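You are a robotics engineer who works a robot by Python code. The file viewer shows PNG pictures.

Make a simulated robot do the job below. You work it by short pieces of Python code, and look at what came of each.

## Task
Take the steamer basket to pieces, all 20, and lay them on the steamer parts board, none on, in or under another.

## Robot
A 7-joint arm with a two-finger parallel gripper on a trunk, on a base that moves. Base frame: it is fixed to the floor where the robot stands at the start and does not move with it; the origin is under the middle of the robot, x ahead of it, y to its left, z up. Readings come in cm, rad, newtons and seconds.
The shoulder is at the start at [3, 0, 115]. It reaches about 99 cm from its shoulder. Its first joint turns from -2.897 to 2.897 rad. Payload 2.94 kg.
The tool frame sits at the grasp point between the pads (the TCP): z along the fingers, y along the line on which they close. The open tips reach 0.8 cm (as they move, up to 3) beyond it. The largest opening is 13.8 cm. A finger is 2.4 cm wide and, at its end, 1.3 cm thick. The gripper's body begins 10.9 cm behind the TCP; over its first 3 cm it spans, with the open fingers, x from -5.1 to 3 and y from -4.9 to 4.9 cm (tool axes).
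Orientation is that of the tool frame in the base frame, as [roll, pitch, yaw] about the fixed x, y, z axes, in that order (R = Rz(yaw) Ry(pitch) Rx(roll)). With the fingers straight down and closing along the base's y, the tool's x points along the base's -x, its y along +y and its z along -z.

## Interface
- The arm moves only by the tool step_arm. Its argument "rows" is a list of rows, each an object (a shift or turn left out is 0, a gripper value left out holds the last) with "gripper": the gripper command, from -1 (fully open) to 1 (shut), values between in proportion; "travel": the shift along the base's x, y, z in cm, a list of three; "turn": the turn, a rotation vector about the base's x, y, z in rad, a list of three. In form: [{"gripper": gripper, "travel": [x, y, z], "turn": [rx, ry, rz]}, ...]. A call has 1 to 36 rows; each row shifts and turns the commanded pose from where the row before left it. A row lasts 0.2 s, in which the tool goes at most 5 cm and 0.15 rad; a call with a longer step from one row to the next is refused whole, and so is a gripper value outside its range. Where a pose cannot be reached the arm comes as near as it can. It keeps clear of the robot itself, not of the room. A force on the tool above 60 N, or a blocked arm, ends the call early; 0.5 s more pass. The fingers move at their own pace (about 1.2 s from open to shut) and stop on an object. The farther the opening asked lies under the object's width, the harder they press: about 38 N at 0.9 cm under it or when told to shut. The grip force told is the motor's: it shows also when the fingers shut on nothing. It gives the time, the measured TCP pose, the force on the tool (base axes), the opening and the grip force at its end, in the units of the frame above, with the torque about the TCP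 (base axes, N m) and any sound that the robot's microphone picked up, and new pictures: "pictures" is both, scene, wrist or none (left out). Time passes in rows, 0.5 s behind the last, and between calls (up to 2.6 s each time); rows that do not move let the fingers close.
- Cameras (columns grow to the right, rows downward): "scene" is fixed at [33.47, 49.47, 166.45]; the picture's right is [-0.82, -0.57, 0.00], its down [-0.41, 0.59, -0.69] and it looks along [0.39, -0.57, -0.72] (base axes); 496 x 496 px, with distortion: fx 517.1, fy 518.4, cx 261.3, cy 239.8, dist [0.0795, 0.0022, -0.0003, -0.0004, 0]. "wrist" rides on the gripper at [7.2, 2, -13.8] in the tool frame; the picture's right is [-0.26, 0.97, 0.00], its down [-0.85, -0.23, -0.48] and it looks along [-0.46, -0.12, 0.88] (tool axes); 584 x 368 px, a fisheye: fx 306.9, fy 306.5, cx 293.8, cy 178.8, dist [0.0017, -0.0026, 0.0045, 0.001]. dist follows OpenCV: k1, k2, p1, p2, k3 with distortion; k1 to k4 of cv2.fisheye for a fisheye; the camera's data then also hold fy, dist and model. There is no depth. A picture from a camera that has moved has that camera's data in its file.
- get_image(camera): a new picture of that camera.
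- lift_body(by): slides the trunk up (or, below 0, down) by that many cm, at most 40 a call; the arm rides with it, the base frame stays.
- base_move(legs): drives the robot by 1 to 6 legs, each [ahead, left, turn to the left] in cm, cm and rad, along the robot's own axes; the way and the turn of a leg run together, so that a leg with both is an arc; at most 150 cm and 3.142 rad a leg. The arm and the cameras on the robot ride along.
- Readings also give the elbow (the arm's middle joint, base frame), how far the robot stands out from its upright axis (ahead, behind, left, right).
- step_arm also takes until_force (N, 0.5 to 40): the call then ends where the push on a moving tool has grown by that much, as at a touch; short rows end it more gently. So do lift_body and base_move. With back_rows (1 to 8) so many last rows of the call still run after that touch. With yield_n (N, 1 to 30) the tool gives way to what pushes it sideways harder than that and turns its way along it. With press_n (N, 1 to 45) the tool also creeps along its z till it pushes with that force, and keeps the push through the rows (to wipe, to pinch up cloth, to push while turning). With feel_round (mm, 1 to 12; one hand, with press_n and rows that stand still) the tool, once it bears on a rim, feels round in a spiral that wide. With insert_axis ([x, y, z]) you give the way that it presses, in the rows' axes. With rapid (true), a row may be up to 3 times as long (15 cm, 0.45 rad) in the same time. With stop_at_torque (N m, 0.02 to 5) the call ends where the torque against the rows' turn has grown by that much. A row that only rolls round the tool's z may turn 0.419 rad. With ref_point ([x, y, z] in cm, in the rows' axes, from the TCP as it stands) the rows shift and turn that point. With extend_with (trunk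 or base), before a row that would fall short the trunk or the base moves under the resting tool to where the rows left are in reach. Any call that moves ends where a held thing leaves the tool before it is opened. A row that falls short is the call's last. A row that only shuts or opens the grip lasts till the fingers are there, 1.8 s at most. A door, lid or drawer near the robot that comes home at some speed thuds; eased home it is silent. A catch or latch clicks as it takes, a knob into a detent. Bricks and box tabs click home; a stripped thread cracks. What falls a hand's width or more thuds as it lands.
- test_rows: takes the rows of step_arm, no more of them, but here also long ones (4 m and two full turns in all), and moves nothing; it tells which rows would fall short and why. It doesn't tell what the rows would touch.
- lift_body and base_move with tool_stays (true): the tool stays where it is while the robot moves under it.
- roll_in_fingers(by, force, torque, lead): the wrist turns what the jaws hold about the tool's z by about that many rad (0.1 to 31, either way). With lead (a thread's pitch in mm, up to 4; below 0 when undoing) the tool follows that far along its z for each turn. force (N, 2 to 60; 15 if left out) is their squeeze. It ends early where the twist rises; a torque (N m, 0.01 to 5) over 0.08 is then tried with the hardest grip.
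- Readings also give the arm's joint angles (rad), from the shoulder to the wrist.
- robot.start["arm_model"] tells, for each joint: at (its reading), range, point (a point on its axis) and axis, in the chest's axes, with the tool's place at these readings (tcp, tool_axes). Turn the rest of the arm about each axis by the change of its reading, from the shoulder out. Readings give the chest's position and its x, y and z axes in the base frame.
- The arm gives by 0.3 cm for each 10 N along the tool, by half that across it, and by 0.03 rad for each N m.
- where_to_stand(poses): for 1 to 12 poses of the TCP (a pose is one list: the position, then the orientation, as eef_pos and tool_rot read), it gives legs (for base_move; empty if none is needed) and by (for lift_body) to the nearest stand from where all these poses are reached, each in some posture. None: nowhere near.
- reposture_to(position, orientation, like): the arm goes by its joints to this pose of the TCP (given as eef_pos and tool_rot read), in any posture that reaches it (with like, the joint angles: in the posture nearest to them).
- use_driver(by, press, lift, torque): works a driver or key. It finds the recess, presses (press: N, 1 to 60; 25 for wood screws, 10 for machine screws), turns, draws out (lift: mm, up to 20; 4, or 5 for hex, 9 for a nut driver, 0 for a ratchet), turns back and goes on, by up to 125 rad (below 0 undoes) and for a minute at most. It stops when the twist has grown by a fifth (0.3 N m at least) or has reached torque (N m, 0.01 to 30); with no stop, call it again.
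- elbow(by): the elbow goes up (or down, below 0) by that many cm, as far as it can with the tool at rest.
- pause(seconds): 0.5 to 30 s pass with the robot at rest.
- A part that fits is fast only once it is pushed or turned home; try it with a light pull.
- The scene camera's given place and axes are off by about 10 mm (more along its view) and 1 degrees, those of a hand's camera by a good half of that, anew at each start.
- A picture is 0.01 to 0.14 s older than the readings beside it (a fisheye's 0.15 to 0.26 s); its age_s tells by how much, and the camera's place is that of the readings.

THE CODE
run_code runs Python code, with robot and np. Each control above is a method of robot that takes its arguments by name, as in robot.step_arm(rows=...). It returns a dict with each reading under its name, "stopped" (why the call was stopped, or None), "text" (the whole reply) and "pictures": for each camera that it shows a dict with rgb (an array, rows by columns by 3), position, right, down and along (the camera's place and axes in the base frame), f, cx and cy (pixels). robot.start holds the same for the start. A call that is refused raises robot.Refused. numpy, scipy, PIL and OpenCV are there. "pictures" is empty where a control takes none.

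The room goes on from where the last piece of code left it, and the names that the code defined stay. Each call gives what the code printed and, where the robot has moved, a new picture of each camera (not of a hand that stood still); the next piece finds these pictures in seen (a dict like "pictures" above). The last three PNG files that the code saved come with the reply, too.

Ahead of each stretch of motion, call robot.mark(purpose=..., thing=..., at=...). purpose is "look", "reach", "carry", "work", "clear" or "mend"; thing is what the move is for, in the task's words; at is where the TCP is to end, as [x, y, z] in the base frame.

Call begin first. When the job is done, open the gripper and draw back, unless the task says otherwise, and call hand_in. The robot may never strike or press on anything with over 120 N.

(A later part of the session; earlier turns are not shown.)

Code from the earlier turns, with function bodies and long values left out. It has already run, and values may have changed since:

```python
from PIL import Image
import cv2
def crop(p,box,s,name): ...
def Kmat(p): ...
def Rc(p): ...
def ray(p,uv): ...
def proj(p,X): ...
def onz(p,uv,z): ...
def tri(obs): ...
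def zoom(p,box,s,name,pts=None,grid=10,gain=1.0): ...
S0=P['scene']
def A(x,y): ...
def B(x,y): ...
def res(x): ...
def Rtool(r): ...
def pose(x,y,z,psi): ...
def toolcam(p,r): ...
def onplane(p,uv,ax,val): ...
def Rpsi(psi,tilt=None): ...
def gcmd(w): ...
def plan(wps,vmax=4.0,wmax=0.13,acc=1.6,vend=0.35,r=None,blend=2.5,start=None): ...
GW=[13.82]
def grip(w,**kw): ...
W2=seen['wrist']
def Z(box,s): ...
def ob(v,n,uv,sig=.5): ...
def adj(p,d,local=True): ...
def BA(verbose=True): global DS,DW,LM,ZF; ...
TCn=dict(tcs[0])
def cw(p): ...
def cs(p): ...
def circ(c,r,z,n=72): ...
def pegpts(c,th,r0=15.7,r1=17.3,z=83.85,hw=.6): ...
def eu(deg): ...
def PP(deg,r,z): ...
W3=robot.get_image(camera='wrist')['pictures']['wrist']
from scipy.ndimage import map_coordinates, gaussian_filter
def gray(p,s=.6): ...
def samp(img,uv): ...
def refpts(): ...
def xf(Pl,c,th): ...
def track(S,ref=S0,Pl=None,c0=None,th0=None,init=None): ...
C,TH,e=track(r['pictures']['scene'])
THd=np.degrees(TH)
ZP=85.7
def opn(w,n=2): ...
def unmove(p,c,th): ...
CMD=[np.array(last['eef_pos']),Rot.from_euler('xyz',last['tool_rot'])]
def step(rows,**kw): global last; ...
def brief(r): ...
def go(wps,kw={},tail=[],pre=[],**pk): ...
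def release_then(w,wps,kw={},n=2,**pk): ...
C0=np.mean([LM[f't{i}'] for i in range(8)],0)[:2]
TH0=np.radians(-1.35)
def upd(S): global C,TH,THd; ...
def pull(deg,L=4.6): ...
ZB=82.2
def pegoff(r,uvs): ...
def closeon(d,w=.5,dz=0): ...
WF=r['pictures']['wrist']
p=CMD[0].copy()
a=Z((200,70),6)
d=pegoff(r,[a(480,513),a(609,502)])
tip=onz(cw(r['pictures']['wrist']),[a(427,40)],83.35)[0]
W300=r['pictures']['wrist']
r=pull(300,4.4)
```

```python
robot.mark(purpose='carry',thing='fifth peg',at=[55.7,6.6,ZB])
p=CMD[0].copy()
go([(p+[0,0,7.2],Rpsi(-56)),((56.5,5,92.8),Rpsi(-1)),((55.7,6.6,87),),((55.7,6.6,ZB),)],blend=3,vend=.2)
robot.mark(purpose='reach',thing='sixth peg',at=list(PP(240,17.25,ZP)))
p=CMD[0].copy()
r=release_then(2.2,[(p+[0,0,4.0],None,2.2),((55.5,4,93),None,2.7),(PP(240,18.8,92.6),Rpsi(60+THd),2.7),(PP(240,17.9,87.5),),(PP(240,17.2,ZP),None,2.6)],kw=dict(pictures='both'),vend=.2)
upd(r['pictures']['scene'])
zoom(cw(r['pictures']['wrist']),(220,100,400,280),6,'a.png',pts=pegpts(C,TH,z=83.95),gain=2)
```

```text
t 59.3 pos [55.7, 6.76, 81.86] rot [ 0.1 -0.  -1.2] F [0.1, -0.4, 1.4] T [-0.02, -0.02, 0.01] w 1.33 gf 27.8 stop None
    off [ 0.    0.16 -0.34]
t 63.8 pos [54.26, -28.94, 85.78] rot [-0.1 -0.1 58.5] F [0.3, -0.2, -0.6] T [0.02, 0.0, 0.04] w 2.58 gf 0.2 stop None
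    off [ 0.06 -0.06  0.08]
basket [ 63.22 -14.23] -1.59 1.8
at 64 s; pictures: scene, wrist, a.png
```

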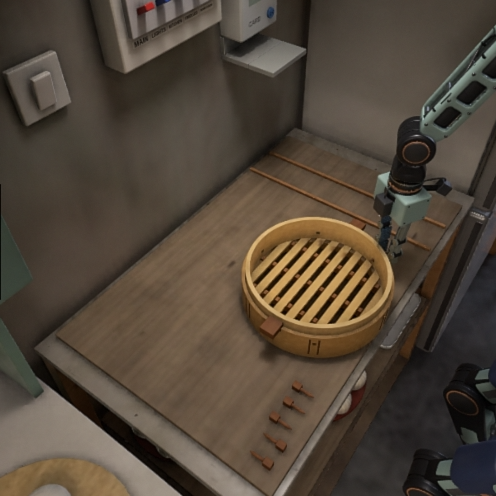

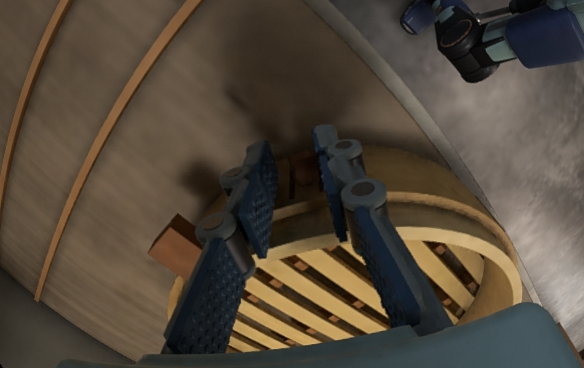

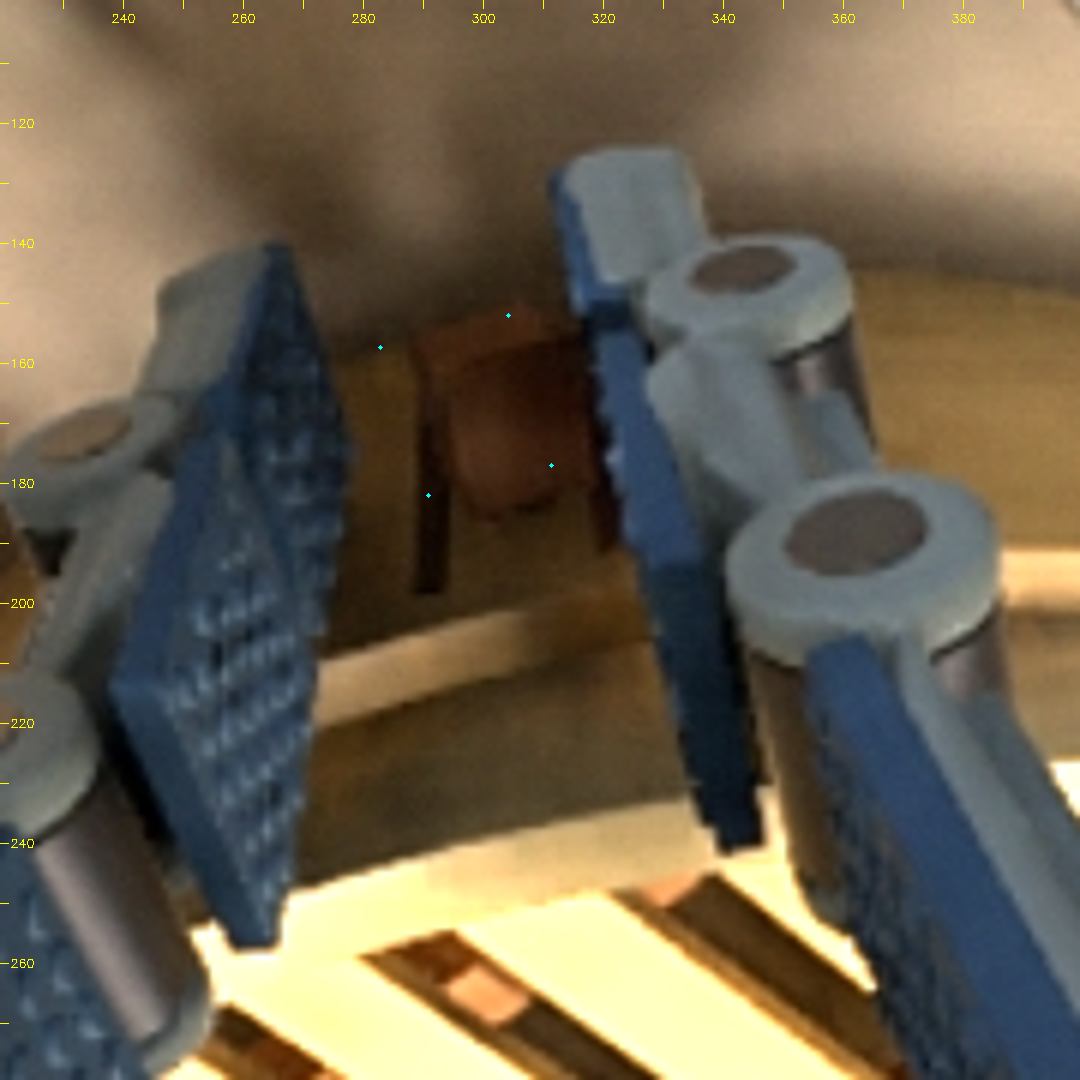

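```python
a=Z((220,100),6)
X=onz(cw(r['pictures']['wrist']),[a(492,338)],83.35)[0];d=(X-np.array(r['eef_pos']))@Rtool(r);print(d)
closeon([d[0]*.7,min(d[1],.4)])
robot.mark(purpose='work',thing='sixth peg',at=list(CMD[0]+eu(240)*4.4))
r=pull(240,4.4);upd(r['pictures']['scene'])
```

```text
[-0.37  0.43  2.43]
t 64.6 pos [54.11, -28.59, 85.9] rot [-0.3  0.1 58.2] F [1.5, -1.8, -0.8] T [-0.06, -0.07, -0.03] w 1.31 gf 27.8 stop None
    off [ 0.09 -0.12  0.17]
t 66.9 pos [51.69, -32.1, 85.79] rot [-0.1  0.1 58.3] F [-1.2, -0.7, 1.0] T [0.03, -0.03, -0.01] w 1.31 gf 28.4 stop None
    off [-0.06  0.17 -0.01]
basket [ 63.16 -14.29] -1.75 2.0
at 67 s; pictures: scene, wrist
```

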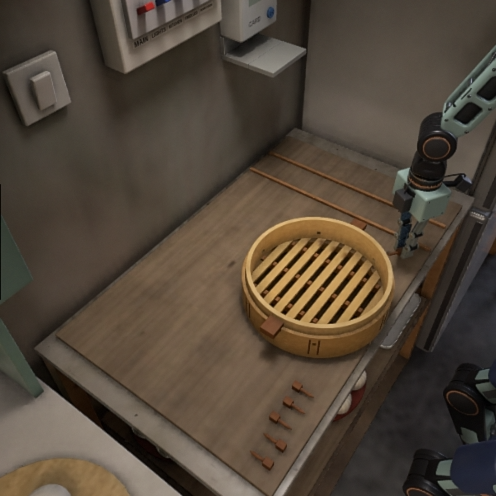

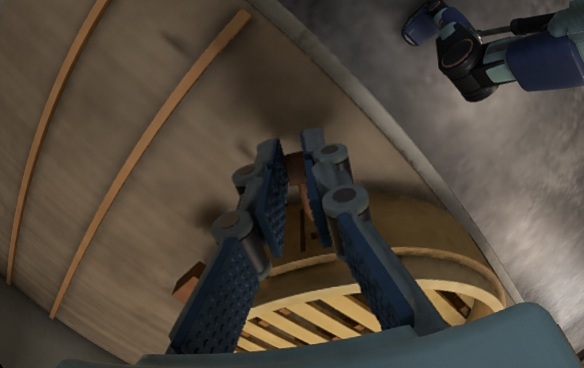

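```python
BC=onz(cs(S0),[(461,205),(287,135),(56,335),(272,496)],78.85);print(BC)
robot.mark(purpose='carry',thing='sixth peg',at=[51,3.0,ZB])
p=CMD[0].copy()
go([(p+[0,0,7.2],Rpsi(55)),((51,2,92.8),Rpsi(-1)),((51,3.0,87),),((51,3.0,ZB),)],blend=3,vend=.2)
GA=135
robot.mark(purpose='reach',thing='inner hoop',at=list(PP(GA,14.3,88.8)))
p=CMD[0].copy()
r=release_then(2.2,[(p+[0,0,4.0],None,2.2),(p+[0,0,10.5],Rpsi(15),2.8),(PP(GA,14.3,92.5),Rpsi(GA-90+THd),2.8),(PP(GA,14.3,88.9),None,2.8)],kw=dict(pictures='both'),vend=.2,blend=2)
upd(r['pictures']['scene'])
zoom(cw(r['pictures']['wrist']),(180,20,420,290),4,'a.png',pts=np.r_[circ(C,14.75,87.5,180),circ(C,13.9,87.5,180),circ(C,15.6,85.4,180)],gain=1.5)
```

```text
[[ 47.08 -58.96  78.85]
 [ 99.29 -60.42  78.85]
 [100.54  23.54  78.85]
 [ 48.51  24.48  78.85]]
t 70.5 pos [50.77, 3.08, 82.28] rot [-0.1 -0.1 -0.9] F [-0.4, -0.6, -0.5] T [-0.01, 0.02, 0.03] w 1.31 gf 28.0 stop None
    off [-0.23  0.08  0.08]
t 74.0 pos [53.44, -3.89, 88.91] rot [ 0.1  0.1 43.3] F [-0.3, 0.9, -0.4] T [0.01, 0.01, 0.01] w 2.73 gf 0.1 stop None
    off [ 0.08 -0.02  0.01]
basket [ 63.17 -14.3 ] -1.68 4.4
at 74 s; pictures: scene, wrist, a.png
```

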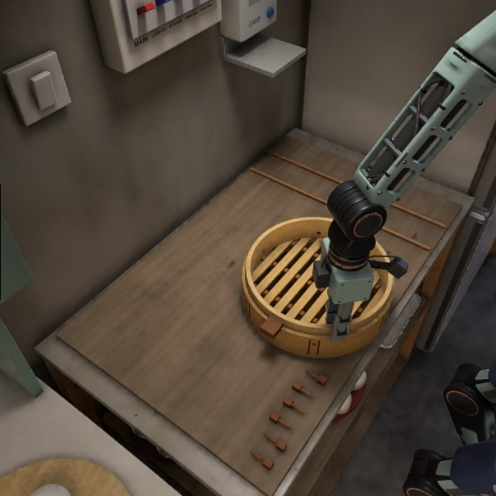

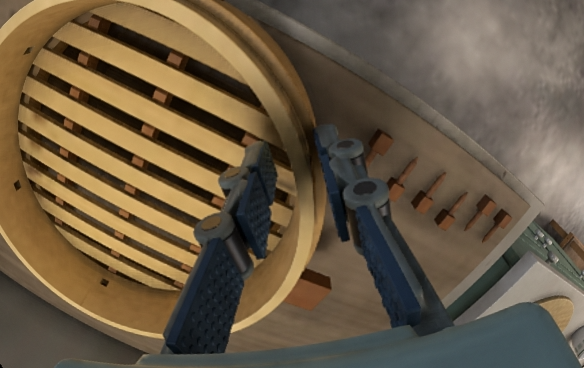

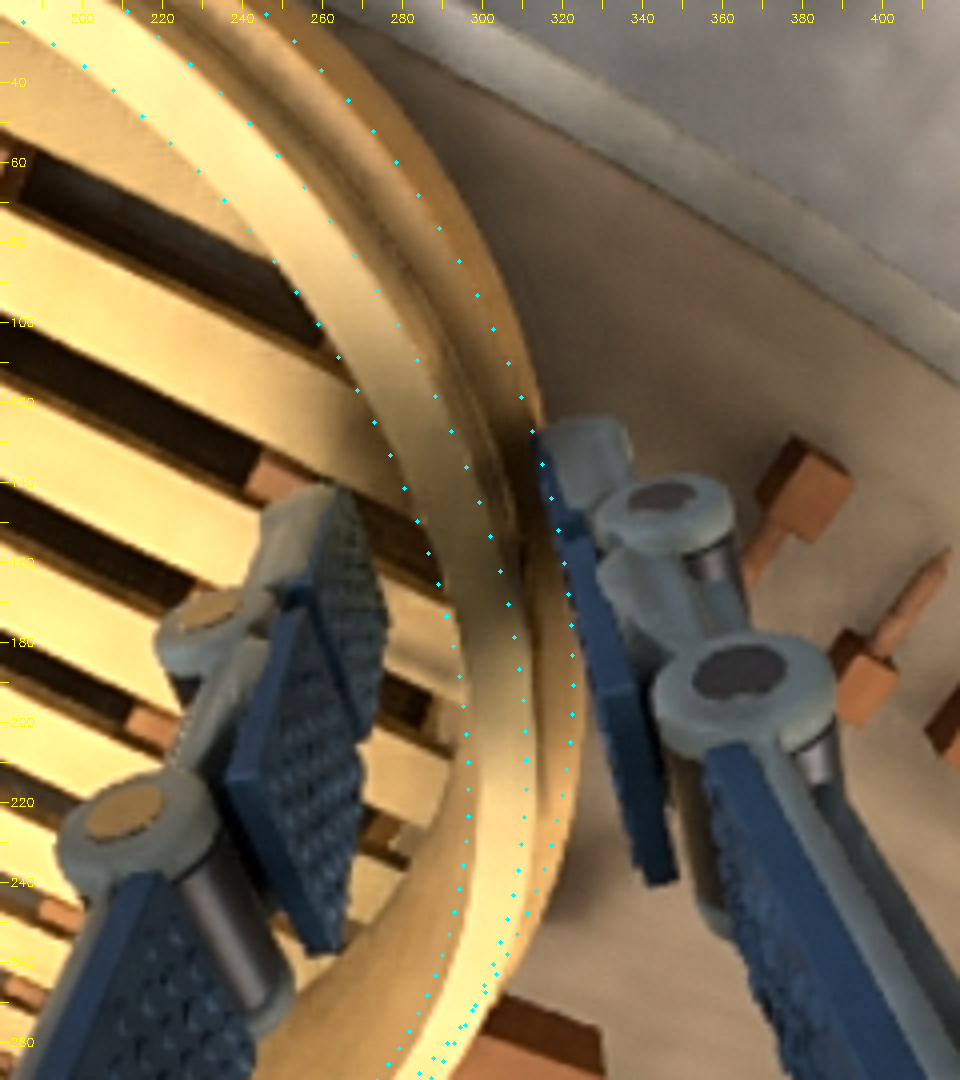

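```python
WH=r['pictures']['wrist'];rH=r
a=Z((180,20),4)
X=onz(cw(WH),[a(443,560),a(508,560),a(465,680),a(532,680)],87.55);print((X-np.array(r['eef_pos']))@Rtool(r))
d=((X-np.array(r['eef_pos']))@Rtool(r)).mean(0)
t=CMD[1].apply([0,d[1],0]);t[2]=-.1
step([{'travel':list(t),'gripper':gcmd(1.6)},{'gripper':1},{'gripper':1},{'gripper':1}]);GW[0]=0
robot.mark(purpose='work',thing='inner hoop',at=list(CMD[0]+[0,0,6.5]))
r=step([{'travel':[0,0,.4]}]*5+[{}]*2,until_force=14,pictures='both')
zoom(cs(r['pictures']['scene']),(225,190,415,370),6,'a.png',pts=np.r_[circ(C,14.75,87.5+2,90),circ(C,15.6,85.4,90),circ(C,15.6,78.85,90)],gain=1.3)
```

```text
[[ 0.1  -0.19  1.36]
 [-0.13  0.64  1.36]
 [-1.75 -0.39  1.36]
 [-2.    0.51  1.36]]
t 75.3 pos [53.4, -3.69, 88.78] rot [ 0.   0.  43.4] F [-1.5, 1.5, 0.9] T [0.0, -0.02, 0.06] w 0.93 gf 37.5 stop None
    ['mean force: [-0.99, 0.45, 0.27]']
    off [ 0.1   0.09 -0.02]
t 76.9 pos [53.3, -3.76, 90.78] rot [ 0.1 -0.2 43.4] F [-0.7, 0.0, -3.1] T [0.33, 0.26, 0.0] w 0.93 gf 38.2 stop None
    ['mean force: [0.3, 0.04, -3.1]']
    off [-0.04 -0.02 -0.01]
at 77 s; pictures: scene, wrist, a.png
```

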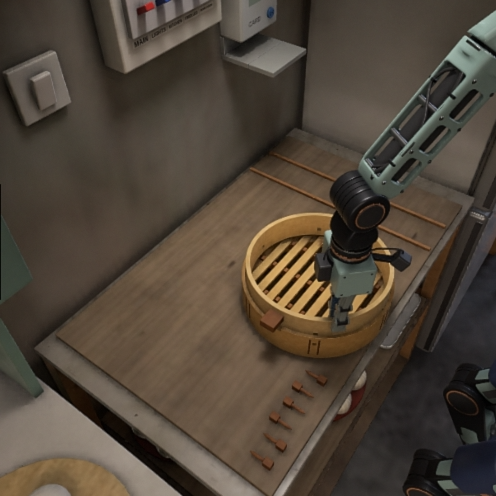

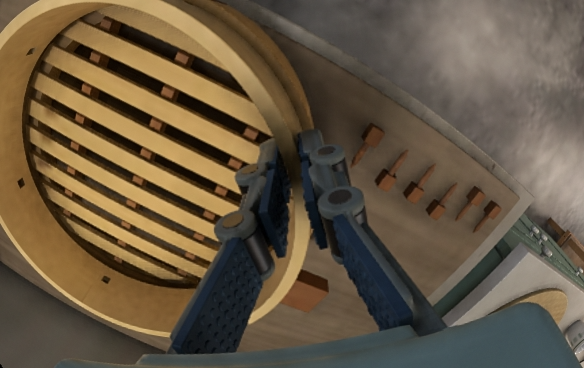

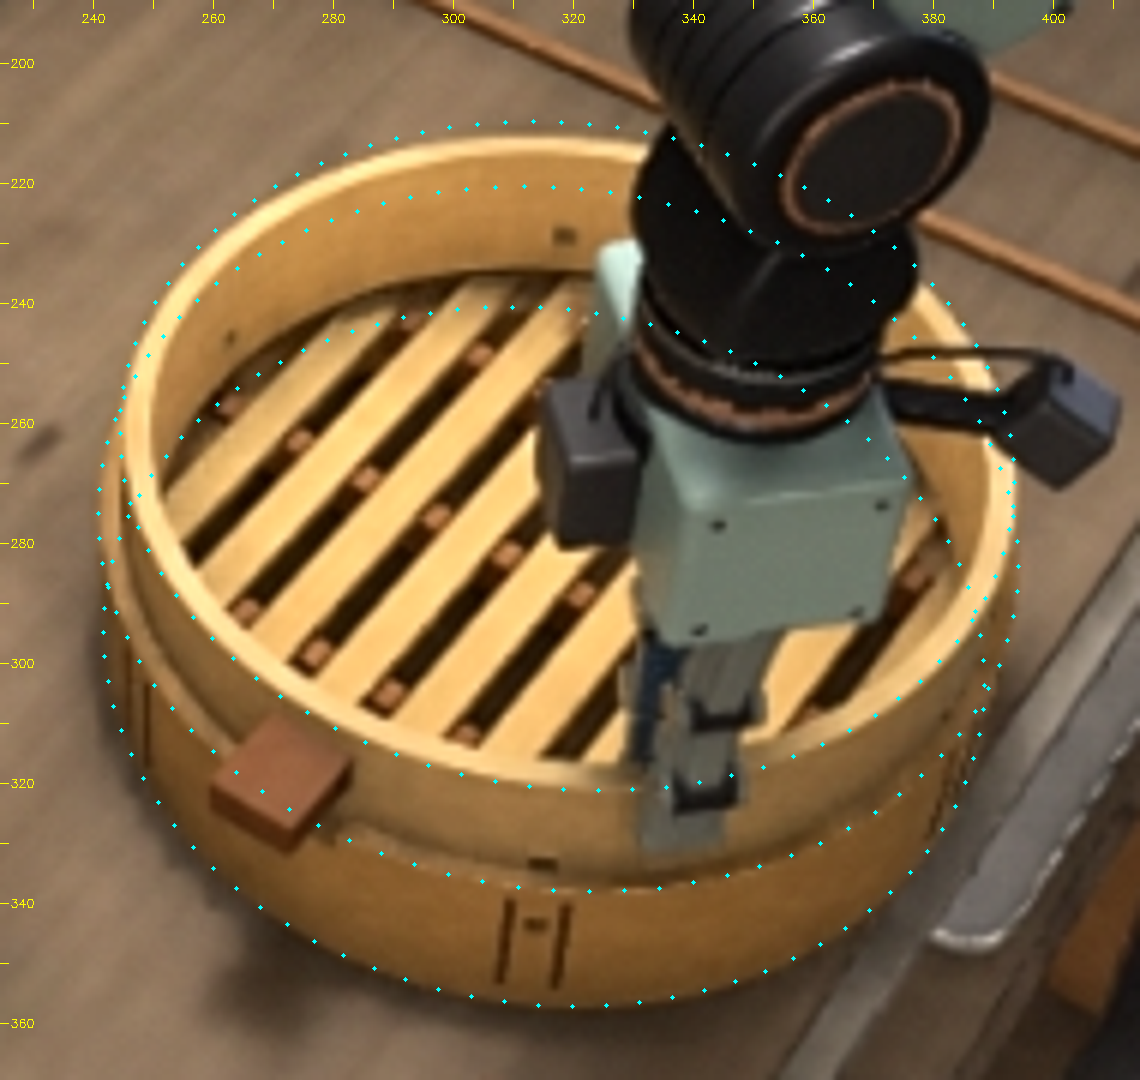

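```python
r=step([{'travel':[0,0,.5]}]*10,until_force=6,pictures='both')
zoom(cs(r['pictures']['scene']),(225,170,415,370),5,'a.png',pts=np.r_[circ(C,14.75,87.5+7,90),circ(C,15.6,85.4,90),circ(C,15.6,78.85,90)],gain=1.3)
```

```text
t 79.3 pos [53.43, -3.95, 95.78] rot [ 0.1 -0.2 43.4] F [0.7, -0.3, -2.1] T [0.29, 0.27, 0.04] w 0.93 gf 37.3 stop None
    off [ 0.11 -0.2  -0.01]
at 79 s; pictures: scene, wrist, a.png
```

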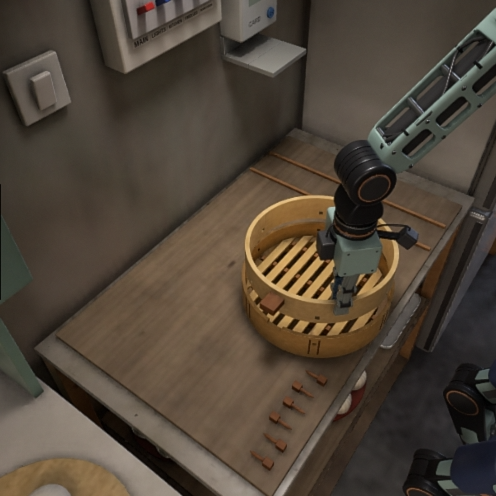

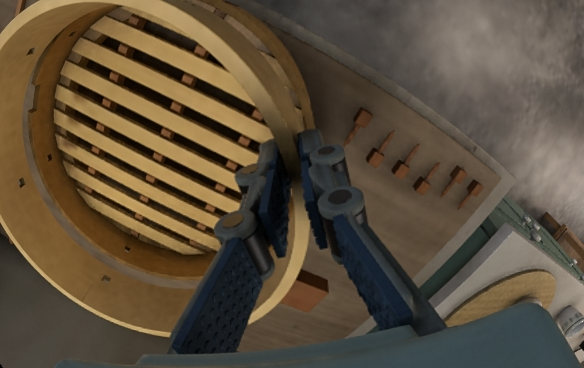

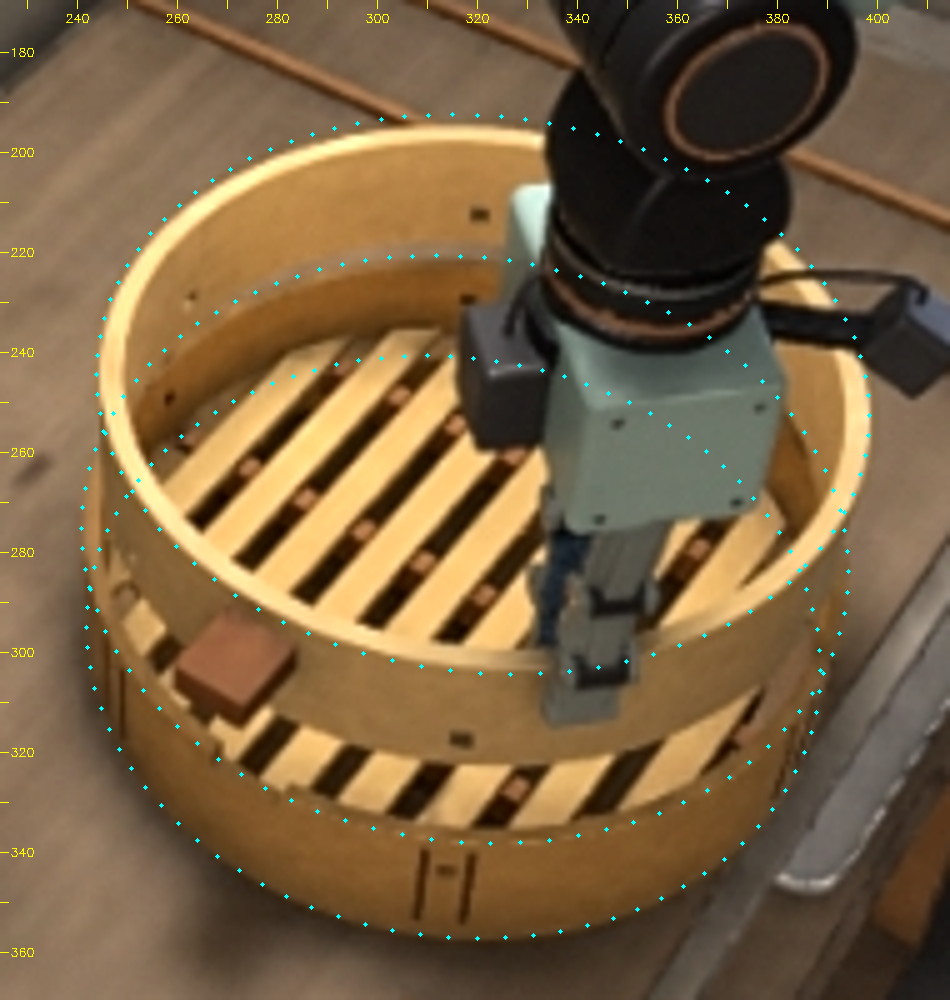

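```python
HC=np.array([85.0,8.5])
robot.mark(purpose='carry',thing='inner hoop',at=[70.7,8.5,86.1])
r=go([((70.7,8.5,94.5),Rpsi(90,[0,-np.radians(1.4),0]))],vmax=2.6,wmax=.08,acc=.7,vend=.15,kw=dict(pictures='both'))
zoom(cs(seen['scene']),(30,200,330,430),4,'a.png',pts=np.r_[circ(HC,14.75,87.5+5.7,90),circ(HC,14.75,78.85,90),circ(C,15.6,85.4,90)],gain=1.3)
zoom(cw(seen['wrist']),(0,0,584,368),2,'b.png',pts=np.r_[circ(HC,14.75,87.5+5.7,90),circ(HC,14.75,78.85,90),circ(C,15.6,85.4,90)],gain=1.3)
```

```text
t 82.7 pos [70.63, 8.7, 94.55] rot [-1.2 -0.7 89.6] F [0.0, -0.3, -3.6] T [0.01, 0.41, -0.01] w 0.93 gf 38.3 stop None
    off [-0.07  0.2   0.05]
at 83 s; pictures: scene, wrist, a.png, b.png
```

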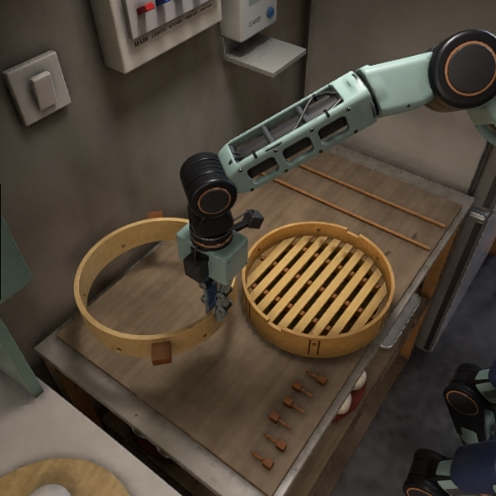

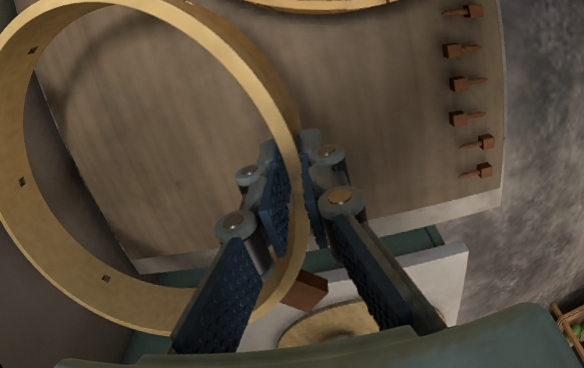

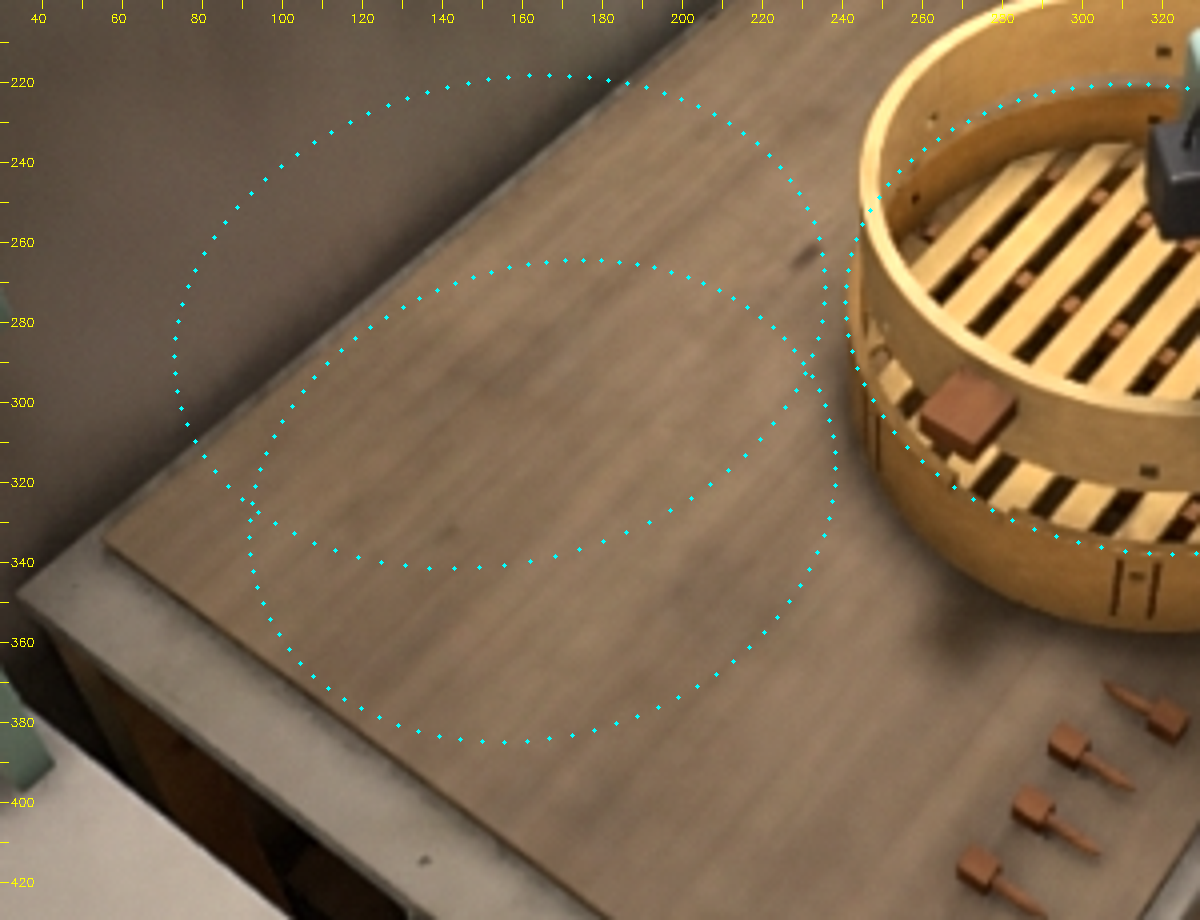

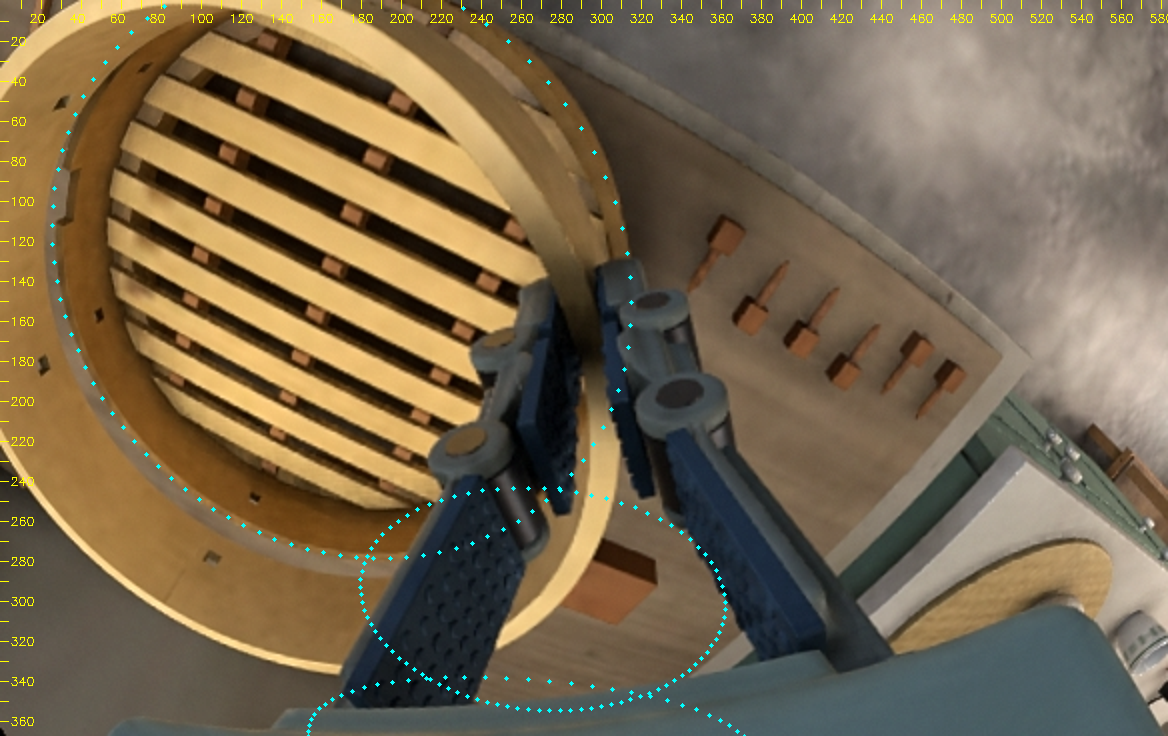

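```python
zoom(cs(seen['scene']),(30,200,330,430),4,'a.png',pts=np.r_[circ(HC,14.75,87.5+5.7,90),circ(HC,14.75,78.85,90),circ(C,15.6,85.4,90)],gain=1.3)
zoom(cw(seen['wrist']),(0,0,584,368),2,'b.png',pts=np.r_[circ(HC,14.75,87.5+5.7,90),circ(HC,14.75,78.85,90),circ(C,15.6,85.4,90)],gain=1.3)
zoom(cs(seen['scene']),(235,215,405,365),8,'c.png',gain=1.3)
```

```text
at 83 s; pictures: a.png, b.png, c.png
```

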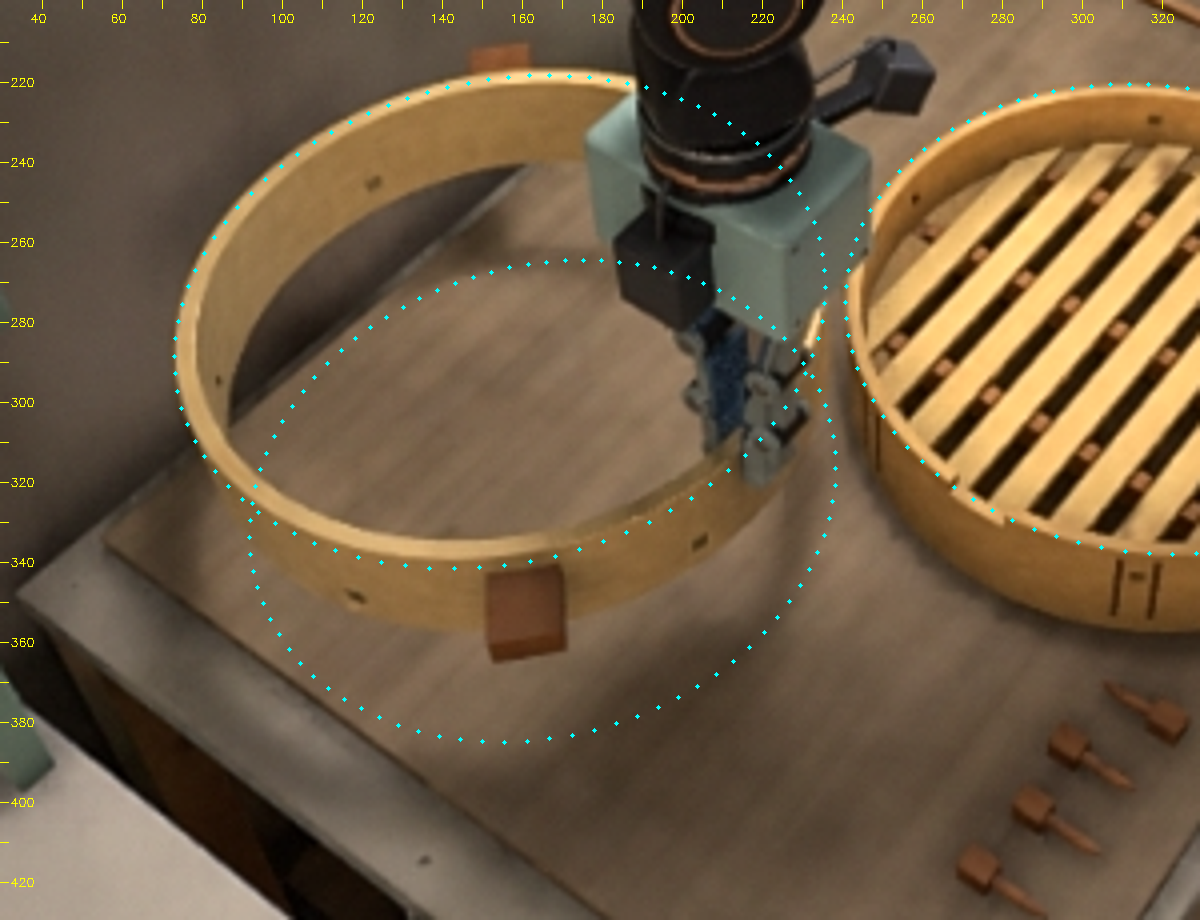

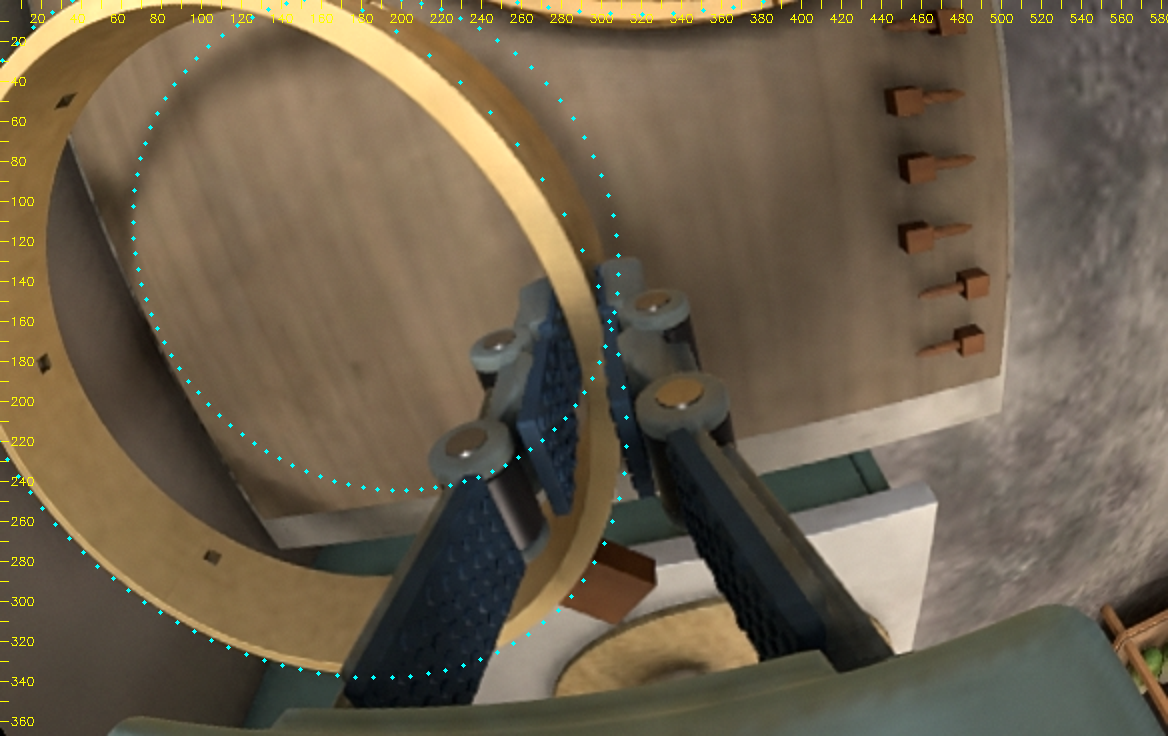

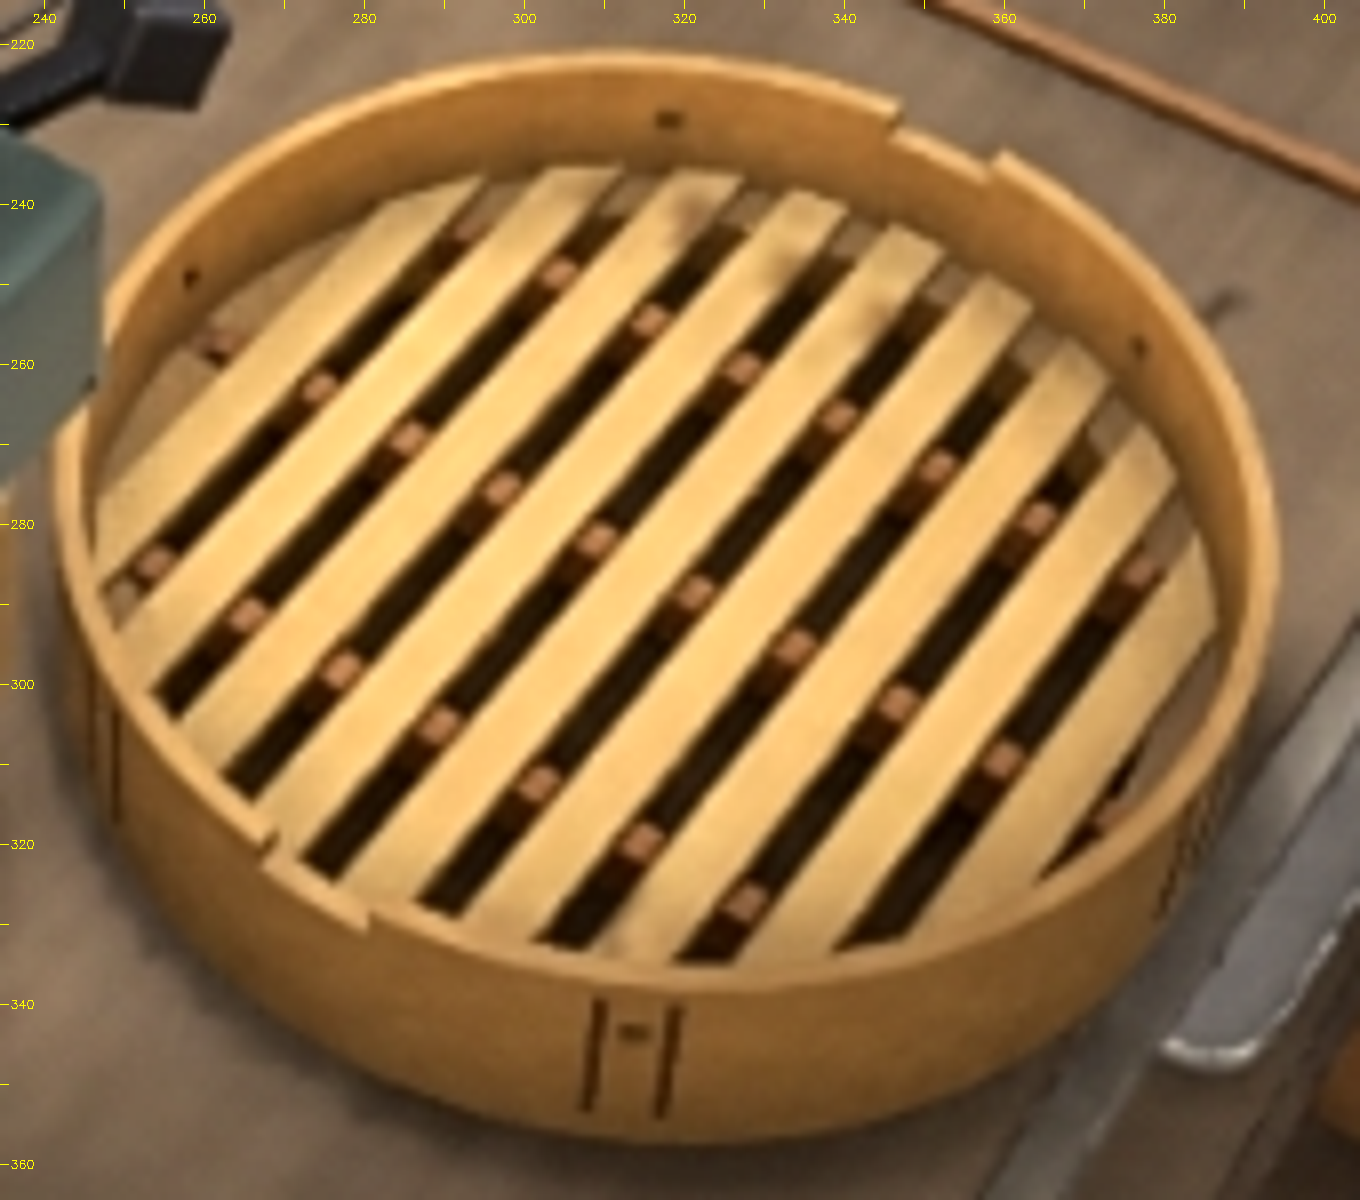

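```python
go([((70.65,8.65,87.0),)],vmax=2,acc=.8,vend=.2)
r=step([{'travel':[0,0,-.2]}]*9,until_force=3.5,pictures='both')
```

```text
t 84.5 pos [70.59, 8.57, 86.96] rot [-1.  -0.9 90. ] F [0.4, -0.1, -3.1] T [0.04, 0.43, 0.01] w 0.93 gf 37.8 stop None
    off [-0.06 -0.08 -0.04]
t 86.7 pos [70.66, 8.59, 85.69] rot [-1.5 -1.3 90.1] F [-0.8, -0.4, -2.2] T [-0.05, 0.2, 0.02] w 0.93 gf 38.2 stop stopped in row 8: the force on the tool changed by as much as was asked; the commanded pose now lies on the row's line, as far along as the tool got
    off [ 0.03 -0.03  0.51]
at 87 s; pictures: scene, wrist
```

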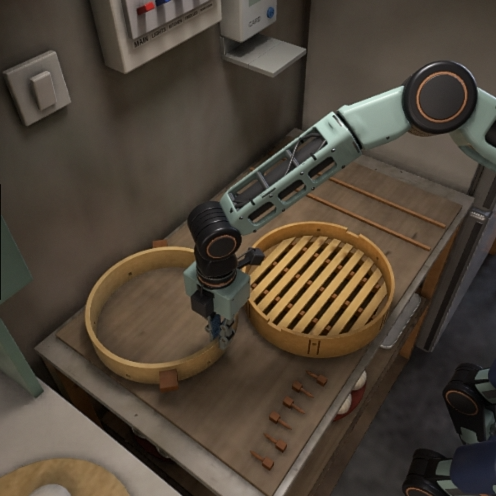

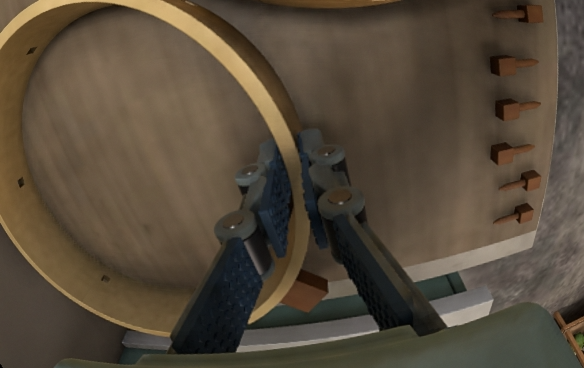

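```python
def ortho(p,c,th,z,xr=(-16,16),yr=(-16,16),s=30,name=None,gain=1.3):
    xs=np.arange(xr[0],xr[1],1/s);ys=np.arange(yr[0],yr[1],1/s)
    G=np.array(np.meshgrid(xs,ys[::-1])).reshape(2,-1).T
    uv=proj(p,xf(np.c_[G,np.full(len(G),z)],c,th)).astype(np.float32).reshape(len(ys),len(xs),2)
    im=cv2.remap(p['rgb'],uv[...,0],uv[...,1],cv2.INTER_CUBIC)
    if name:
        o=np.clip(im*float(gain),0,255).astype(np.uint8).copy()
        for x in range(int(np.ceil(xr[0])),int(xr[1])+1):
            u=int((x-xr[0])*s);cv2.line(o,(u,0),(u,10),(0,255,255),1)
            if x%2==0:cv2.putText(o,str(x),(u-8,24),0,.4,(0,255,255),1)
        for y in range(int(np.ceil(yr[0])),int(yr[1])+1):
            v=int((yr[1]-y)*s);cv2.line(o,(0,v),(10,v),(0,255,255),1)
            if y%2==0:cv2.putText(o,str(y),(12,v+4),0,.4,(0,255,255),1)
        Image.fromarray(o).save(name)
    return xs,ys[::-1],im
def edges(p,c,th,z,y0,y1,xr=(-15,15)):
    xs,ys,im=ortho(p,c,th,z,xr=xr,yr=(y0,y1),s=50);g=im.astype(float)[...,1].mean(0);d=np.gradient(gaussian_filter(g,2))
    from scipy.signal import find_peaks
    return xs[find_peaks(d,height=1.2)[0]],xs[find_peaks(-d,height=1.2)[0]]
for z in(81.5,81.8):
    print(z)
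    print('W3',*edges(cw(W3),C0,TH0,z,1,2.5),sep='\n')
    print('W2',*edges(cw(W2),C0,TH0,z,-3,-1),sep='\n')
    print('WH',*edges(cw(WH),C,TH,z,-4,-2),sep='\n')
    print('W300',*edges(cw(W300),np.array([63.21,-14.22]),np.radians(-1.6),z,-11,-9),sep='\n')
ortho(cw(WH),C,TH,81.6,name='a.png')
ortho(cs(seen['scene']),C,TH,81.6,name='b.png')
```

```text
81.5
W3
[-13.42 -10.78  -6.72  -5.82  -3.72  -0.7    2.32   5.34   8.34]
[-7.98 -4.96 -4.28 -1.94 -1.34  1.08  1.6   4.12  7.14 10.18]
W2
[-14.44 -12.8   -9.86  -6.88  -4.2   -3.84  -1.26  -0.82   1.7    2.18   5.2    8.24  10.58  11.24  13.74]
[-13.72 -11.76 -11.12  -8.1   -5.08  -2.06   0.98   4.     7.    10.02  13.1 ]
WH
[-13.84 -13.68 -13.44 -12.74  -9.94  -9.7   -6.96  -6.68  -5.14  -4.    -3.64  -1.04  -0.58   1.44   2.46   5.52   8.58  10.8   11.62  13.92]
[-12.9  -11.    -7.96  -4.92  -1.86   1.2    4.26   7.32   7.88  10.42  13.44]
W300
[-9.88 -6.9  -3.9  -1.1  -0.88  1.6   2.14  4.34  5.14  8.16]
[-8.1  -5.12 -4.74 -2.14 -1.86  0.88  1.06  3.86  6.86  9.84]
81.8
W3
[-13.58 -10.98  -6.98  -6.08  -4.    -1.04   1.94   4.92   7.88]
[-8.2  -5.24 -4.56 -2.26 -1.66  0.72  1.24  3.7   6.7   9.7 ]
W2
[-14.5  -12.88  -9.98  -7.02  -4.36  -4.02  -1.46  -1.02   1.46   1.96   4.94   7.96  10.28  10.92  13.4 ]
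[-13.8  -11.86 -11.24  -8.24  -5.24  -2.24   0.76   3.76   6.72   9.72  12.78]
WH
[-13.7  -13.5  -12.78 -10.02  -9.78  -7.1   -6.82  -5.3   -4.18  -3.82  -1.24  -0.82   1.2    2.2    5.22   8.24  10.42  11.22  13.46]
[-12.94 -11.06  -8.08  -5.08  -2.06   0.96   3.96   6.98   7.52  10.04  13.02]
W300
[-9.6  -6.66 -3.72 -0.96 -0.74  1.7   2.22  4.38  5.18  8.14]
[-7.84 -4.9  -4.54 -1.98 -1.7   0.98  1.16  3.92  6.86  9.8 ]
at 87 s; pictures: a.png, b.png
```

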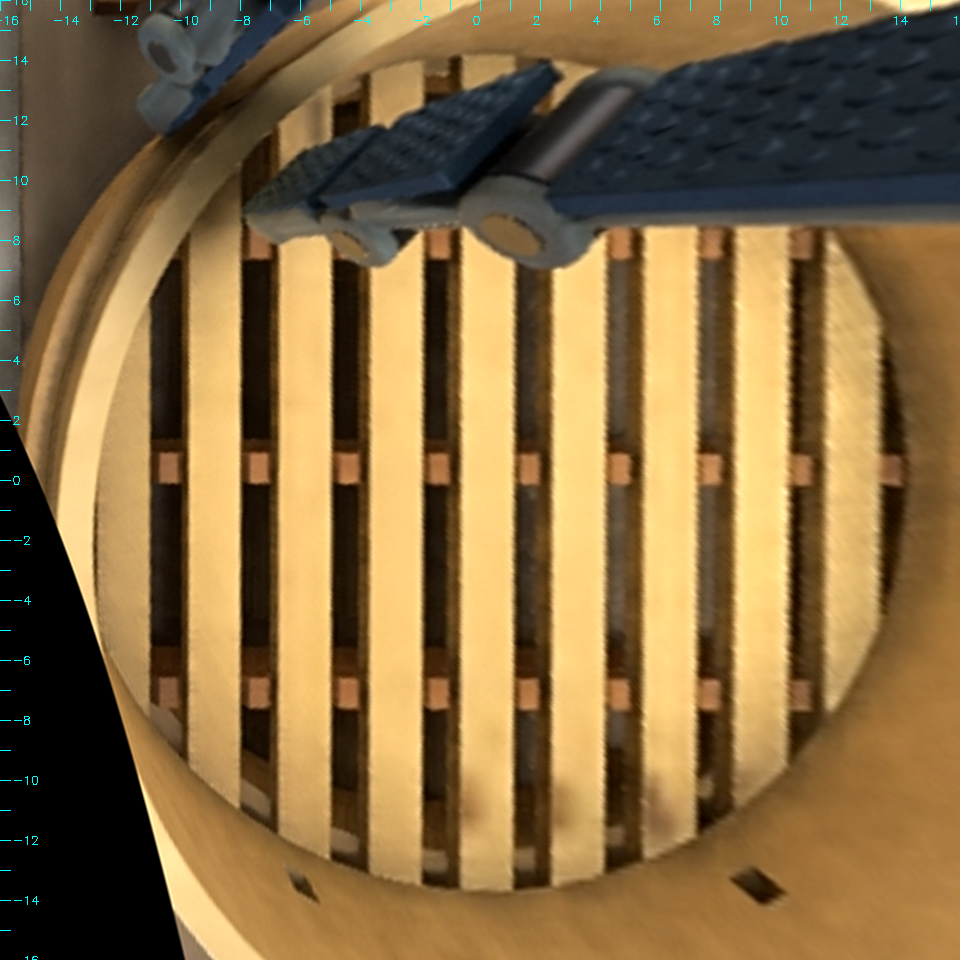

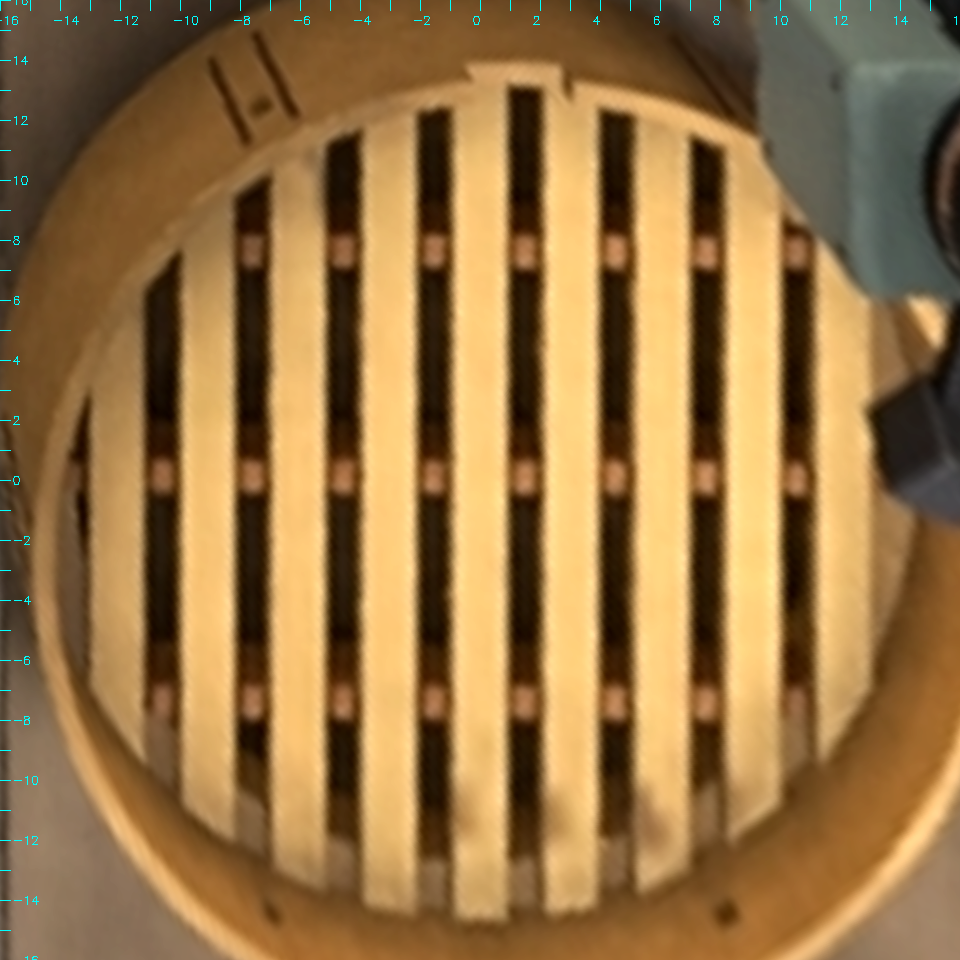

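```python
tc=adj(TCn,DW)
def fprof(p,x,name,yr=(-4,4.5),zr=(-6,4),s=100):
    ys=np.arange(*yr,1/s);zs=np.arange(*zr,1/s);G=np.array(np.meshgrid(ys,zs)).reshape(2,-1).T
    uv=proj(tc,np.c_[np.full(len(G),x),G]).astype(np.float32).reshape(len(zs),len(ys),2)
    o=np.clip(cv2.remap(p['rgb'],uv[...,0],uv[...,1],cv2.INTER_CUBIC)*1.8,0,255).astype(np.uint8)
    for y in np.arange(np.ceil(yr[0]),yr[1]):
        u=int((y-yr[0])*s);cv2.line(o,(u,0),(u,o.shape[0]),(0,120,120),1);cv2.putText(o,str(int(y)),(u+3,14),0,.5,(0,255,255),1)
    for z in np.arange(np.ceil(zr[0]),zr[1]):
        v=int((z-zr[0])*s);cv2.line(o,(0,v),(o.shape[1],v),(0,120,120),1);cv2.putText(o,str(int(z)),(3,v+14),0,.5,(0,255,255),1)
    Image.fromarray(o).save(name)
fprof(WF,1.15,'a.png');fprof(W2,1.15,'b.png')
zoom(seen['scene'],(190,300,250,360),16,'c.png',gain=1.8)
```

```text
at 87 s; pictures: a.png, b.png, c.png
```

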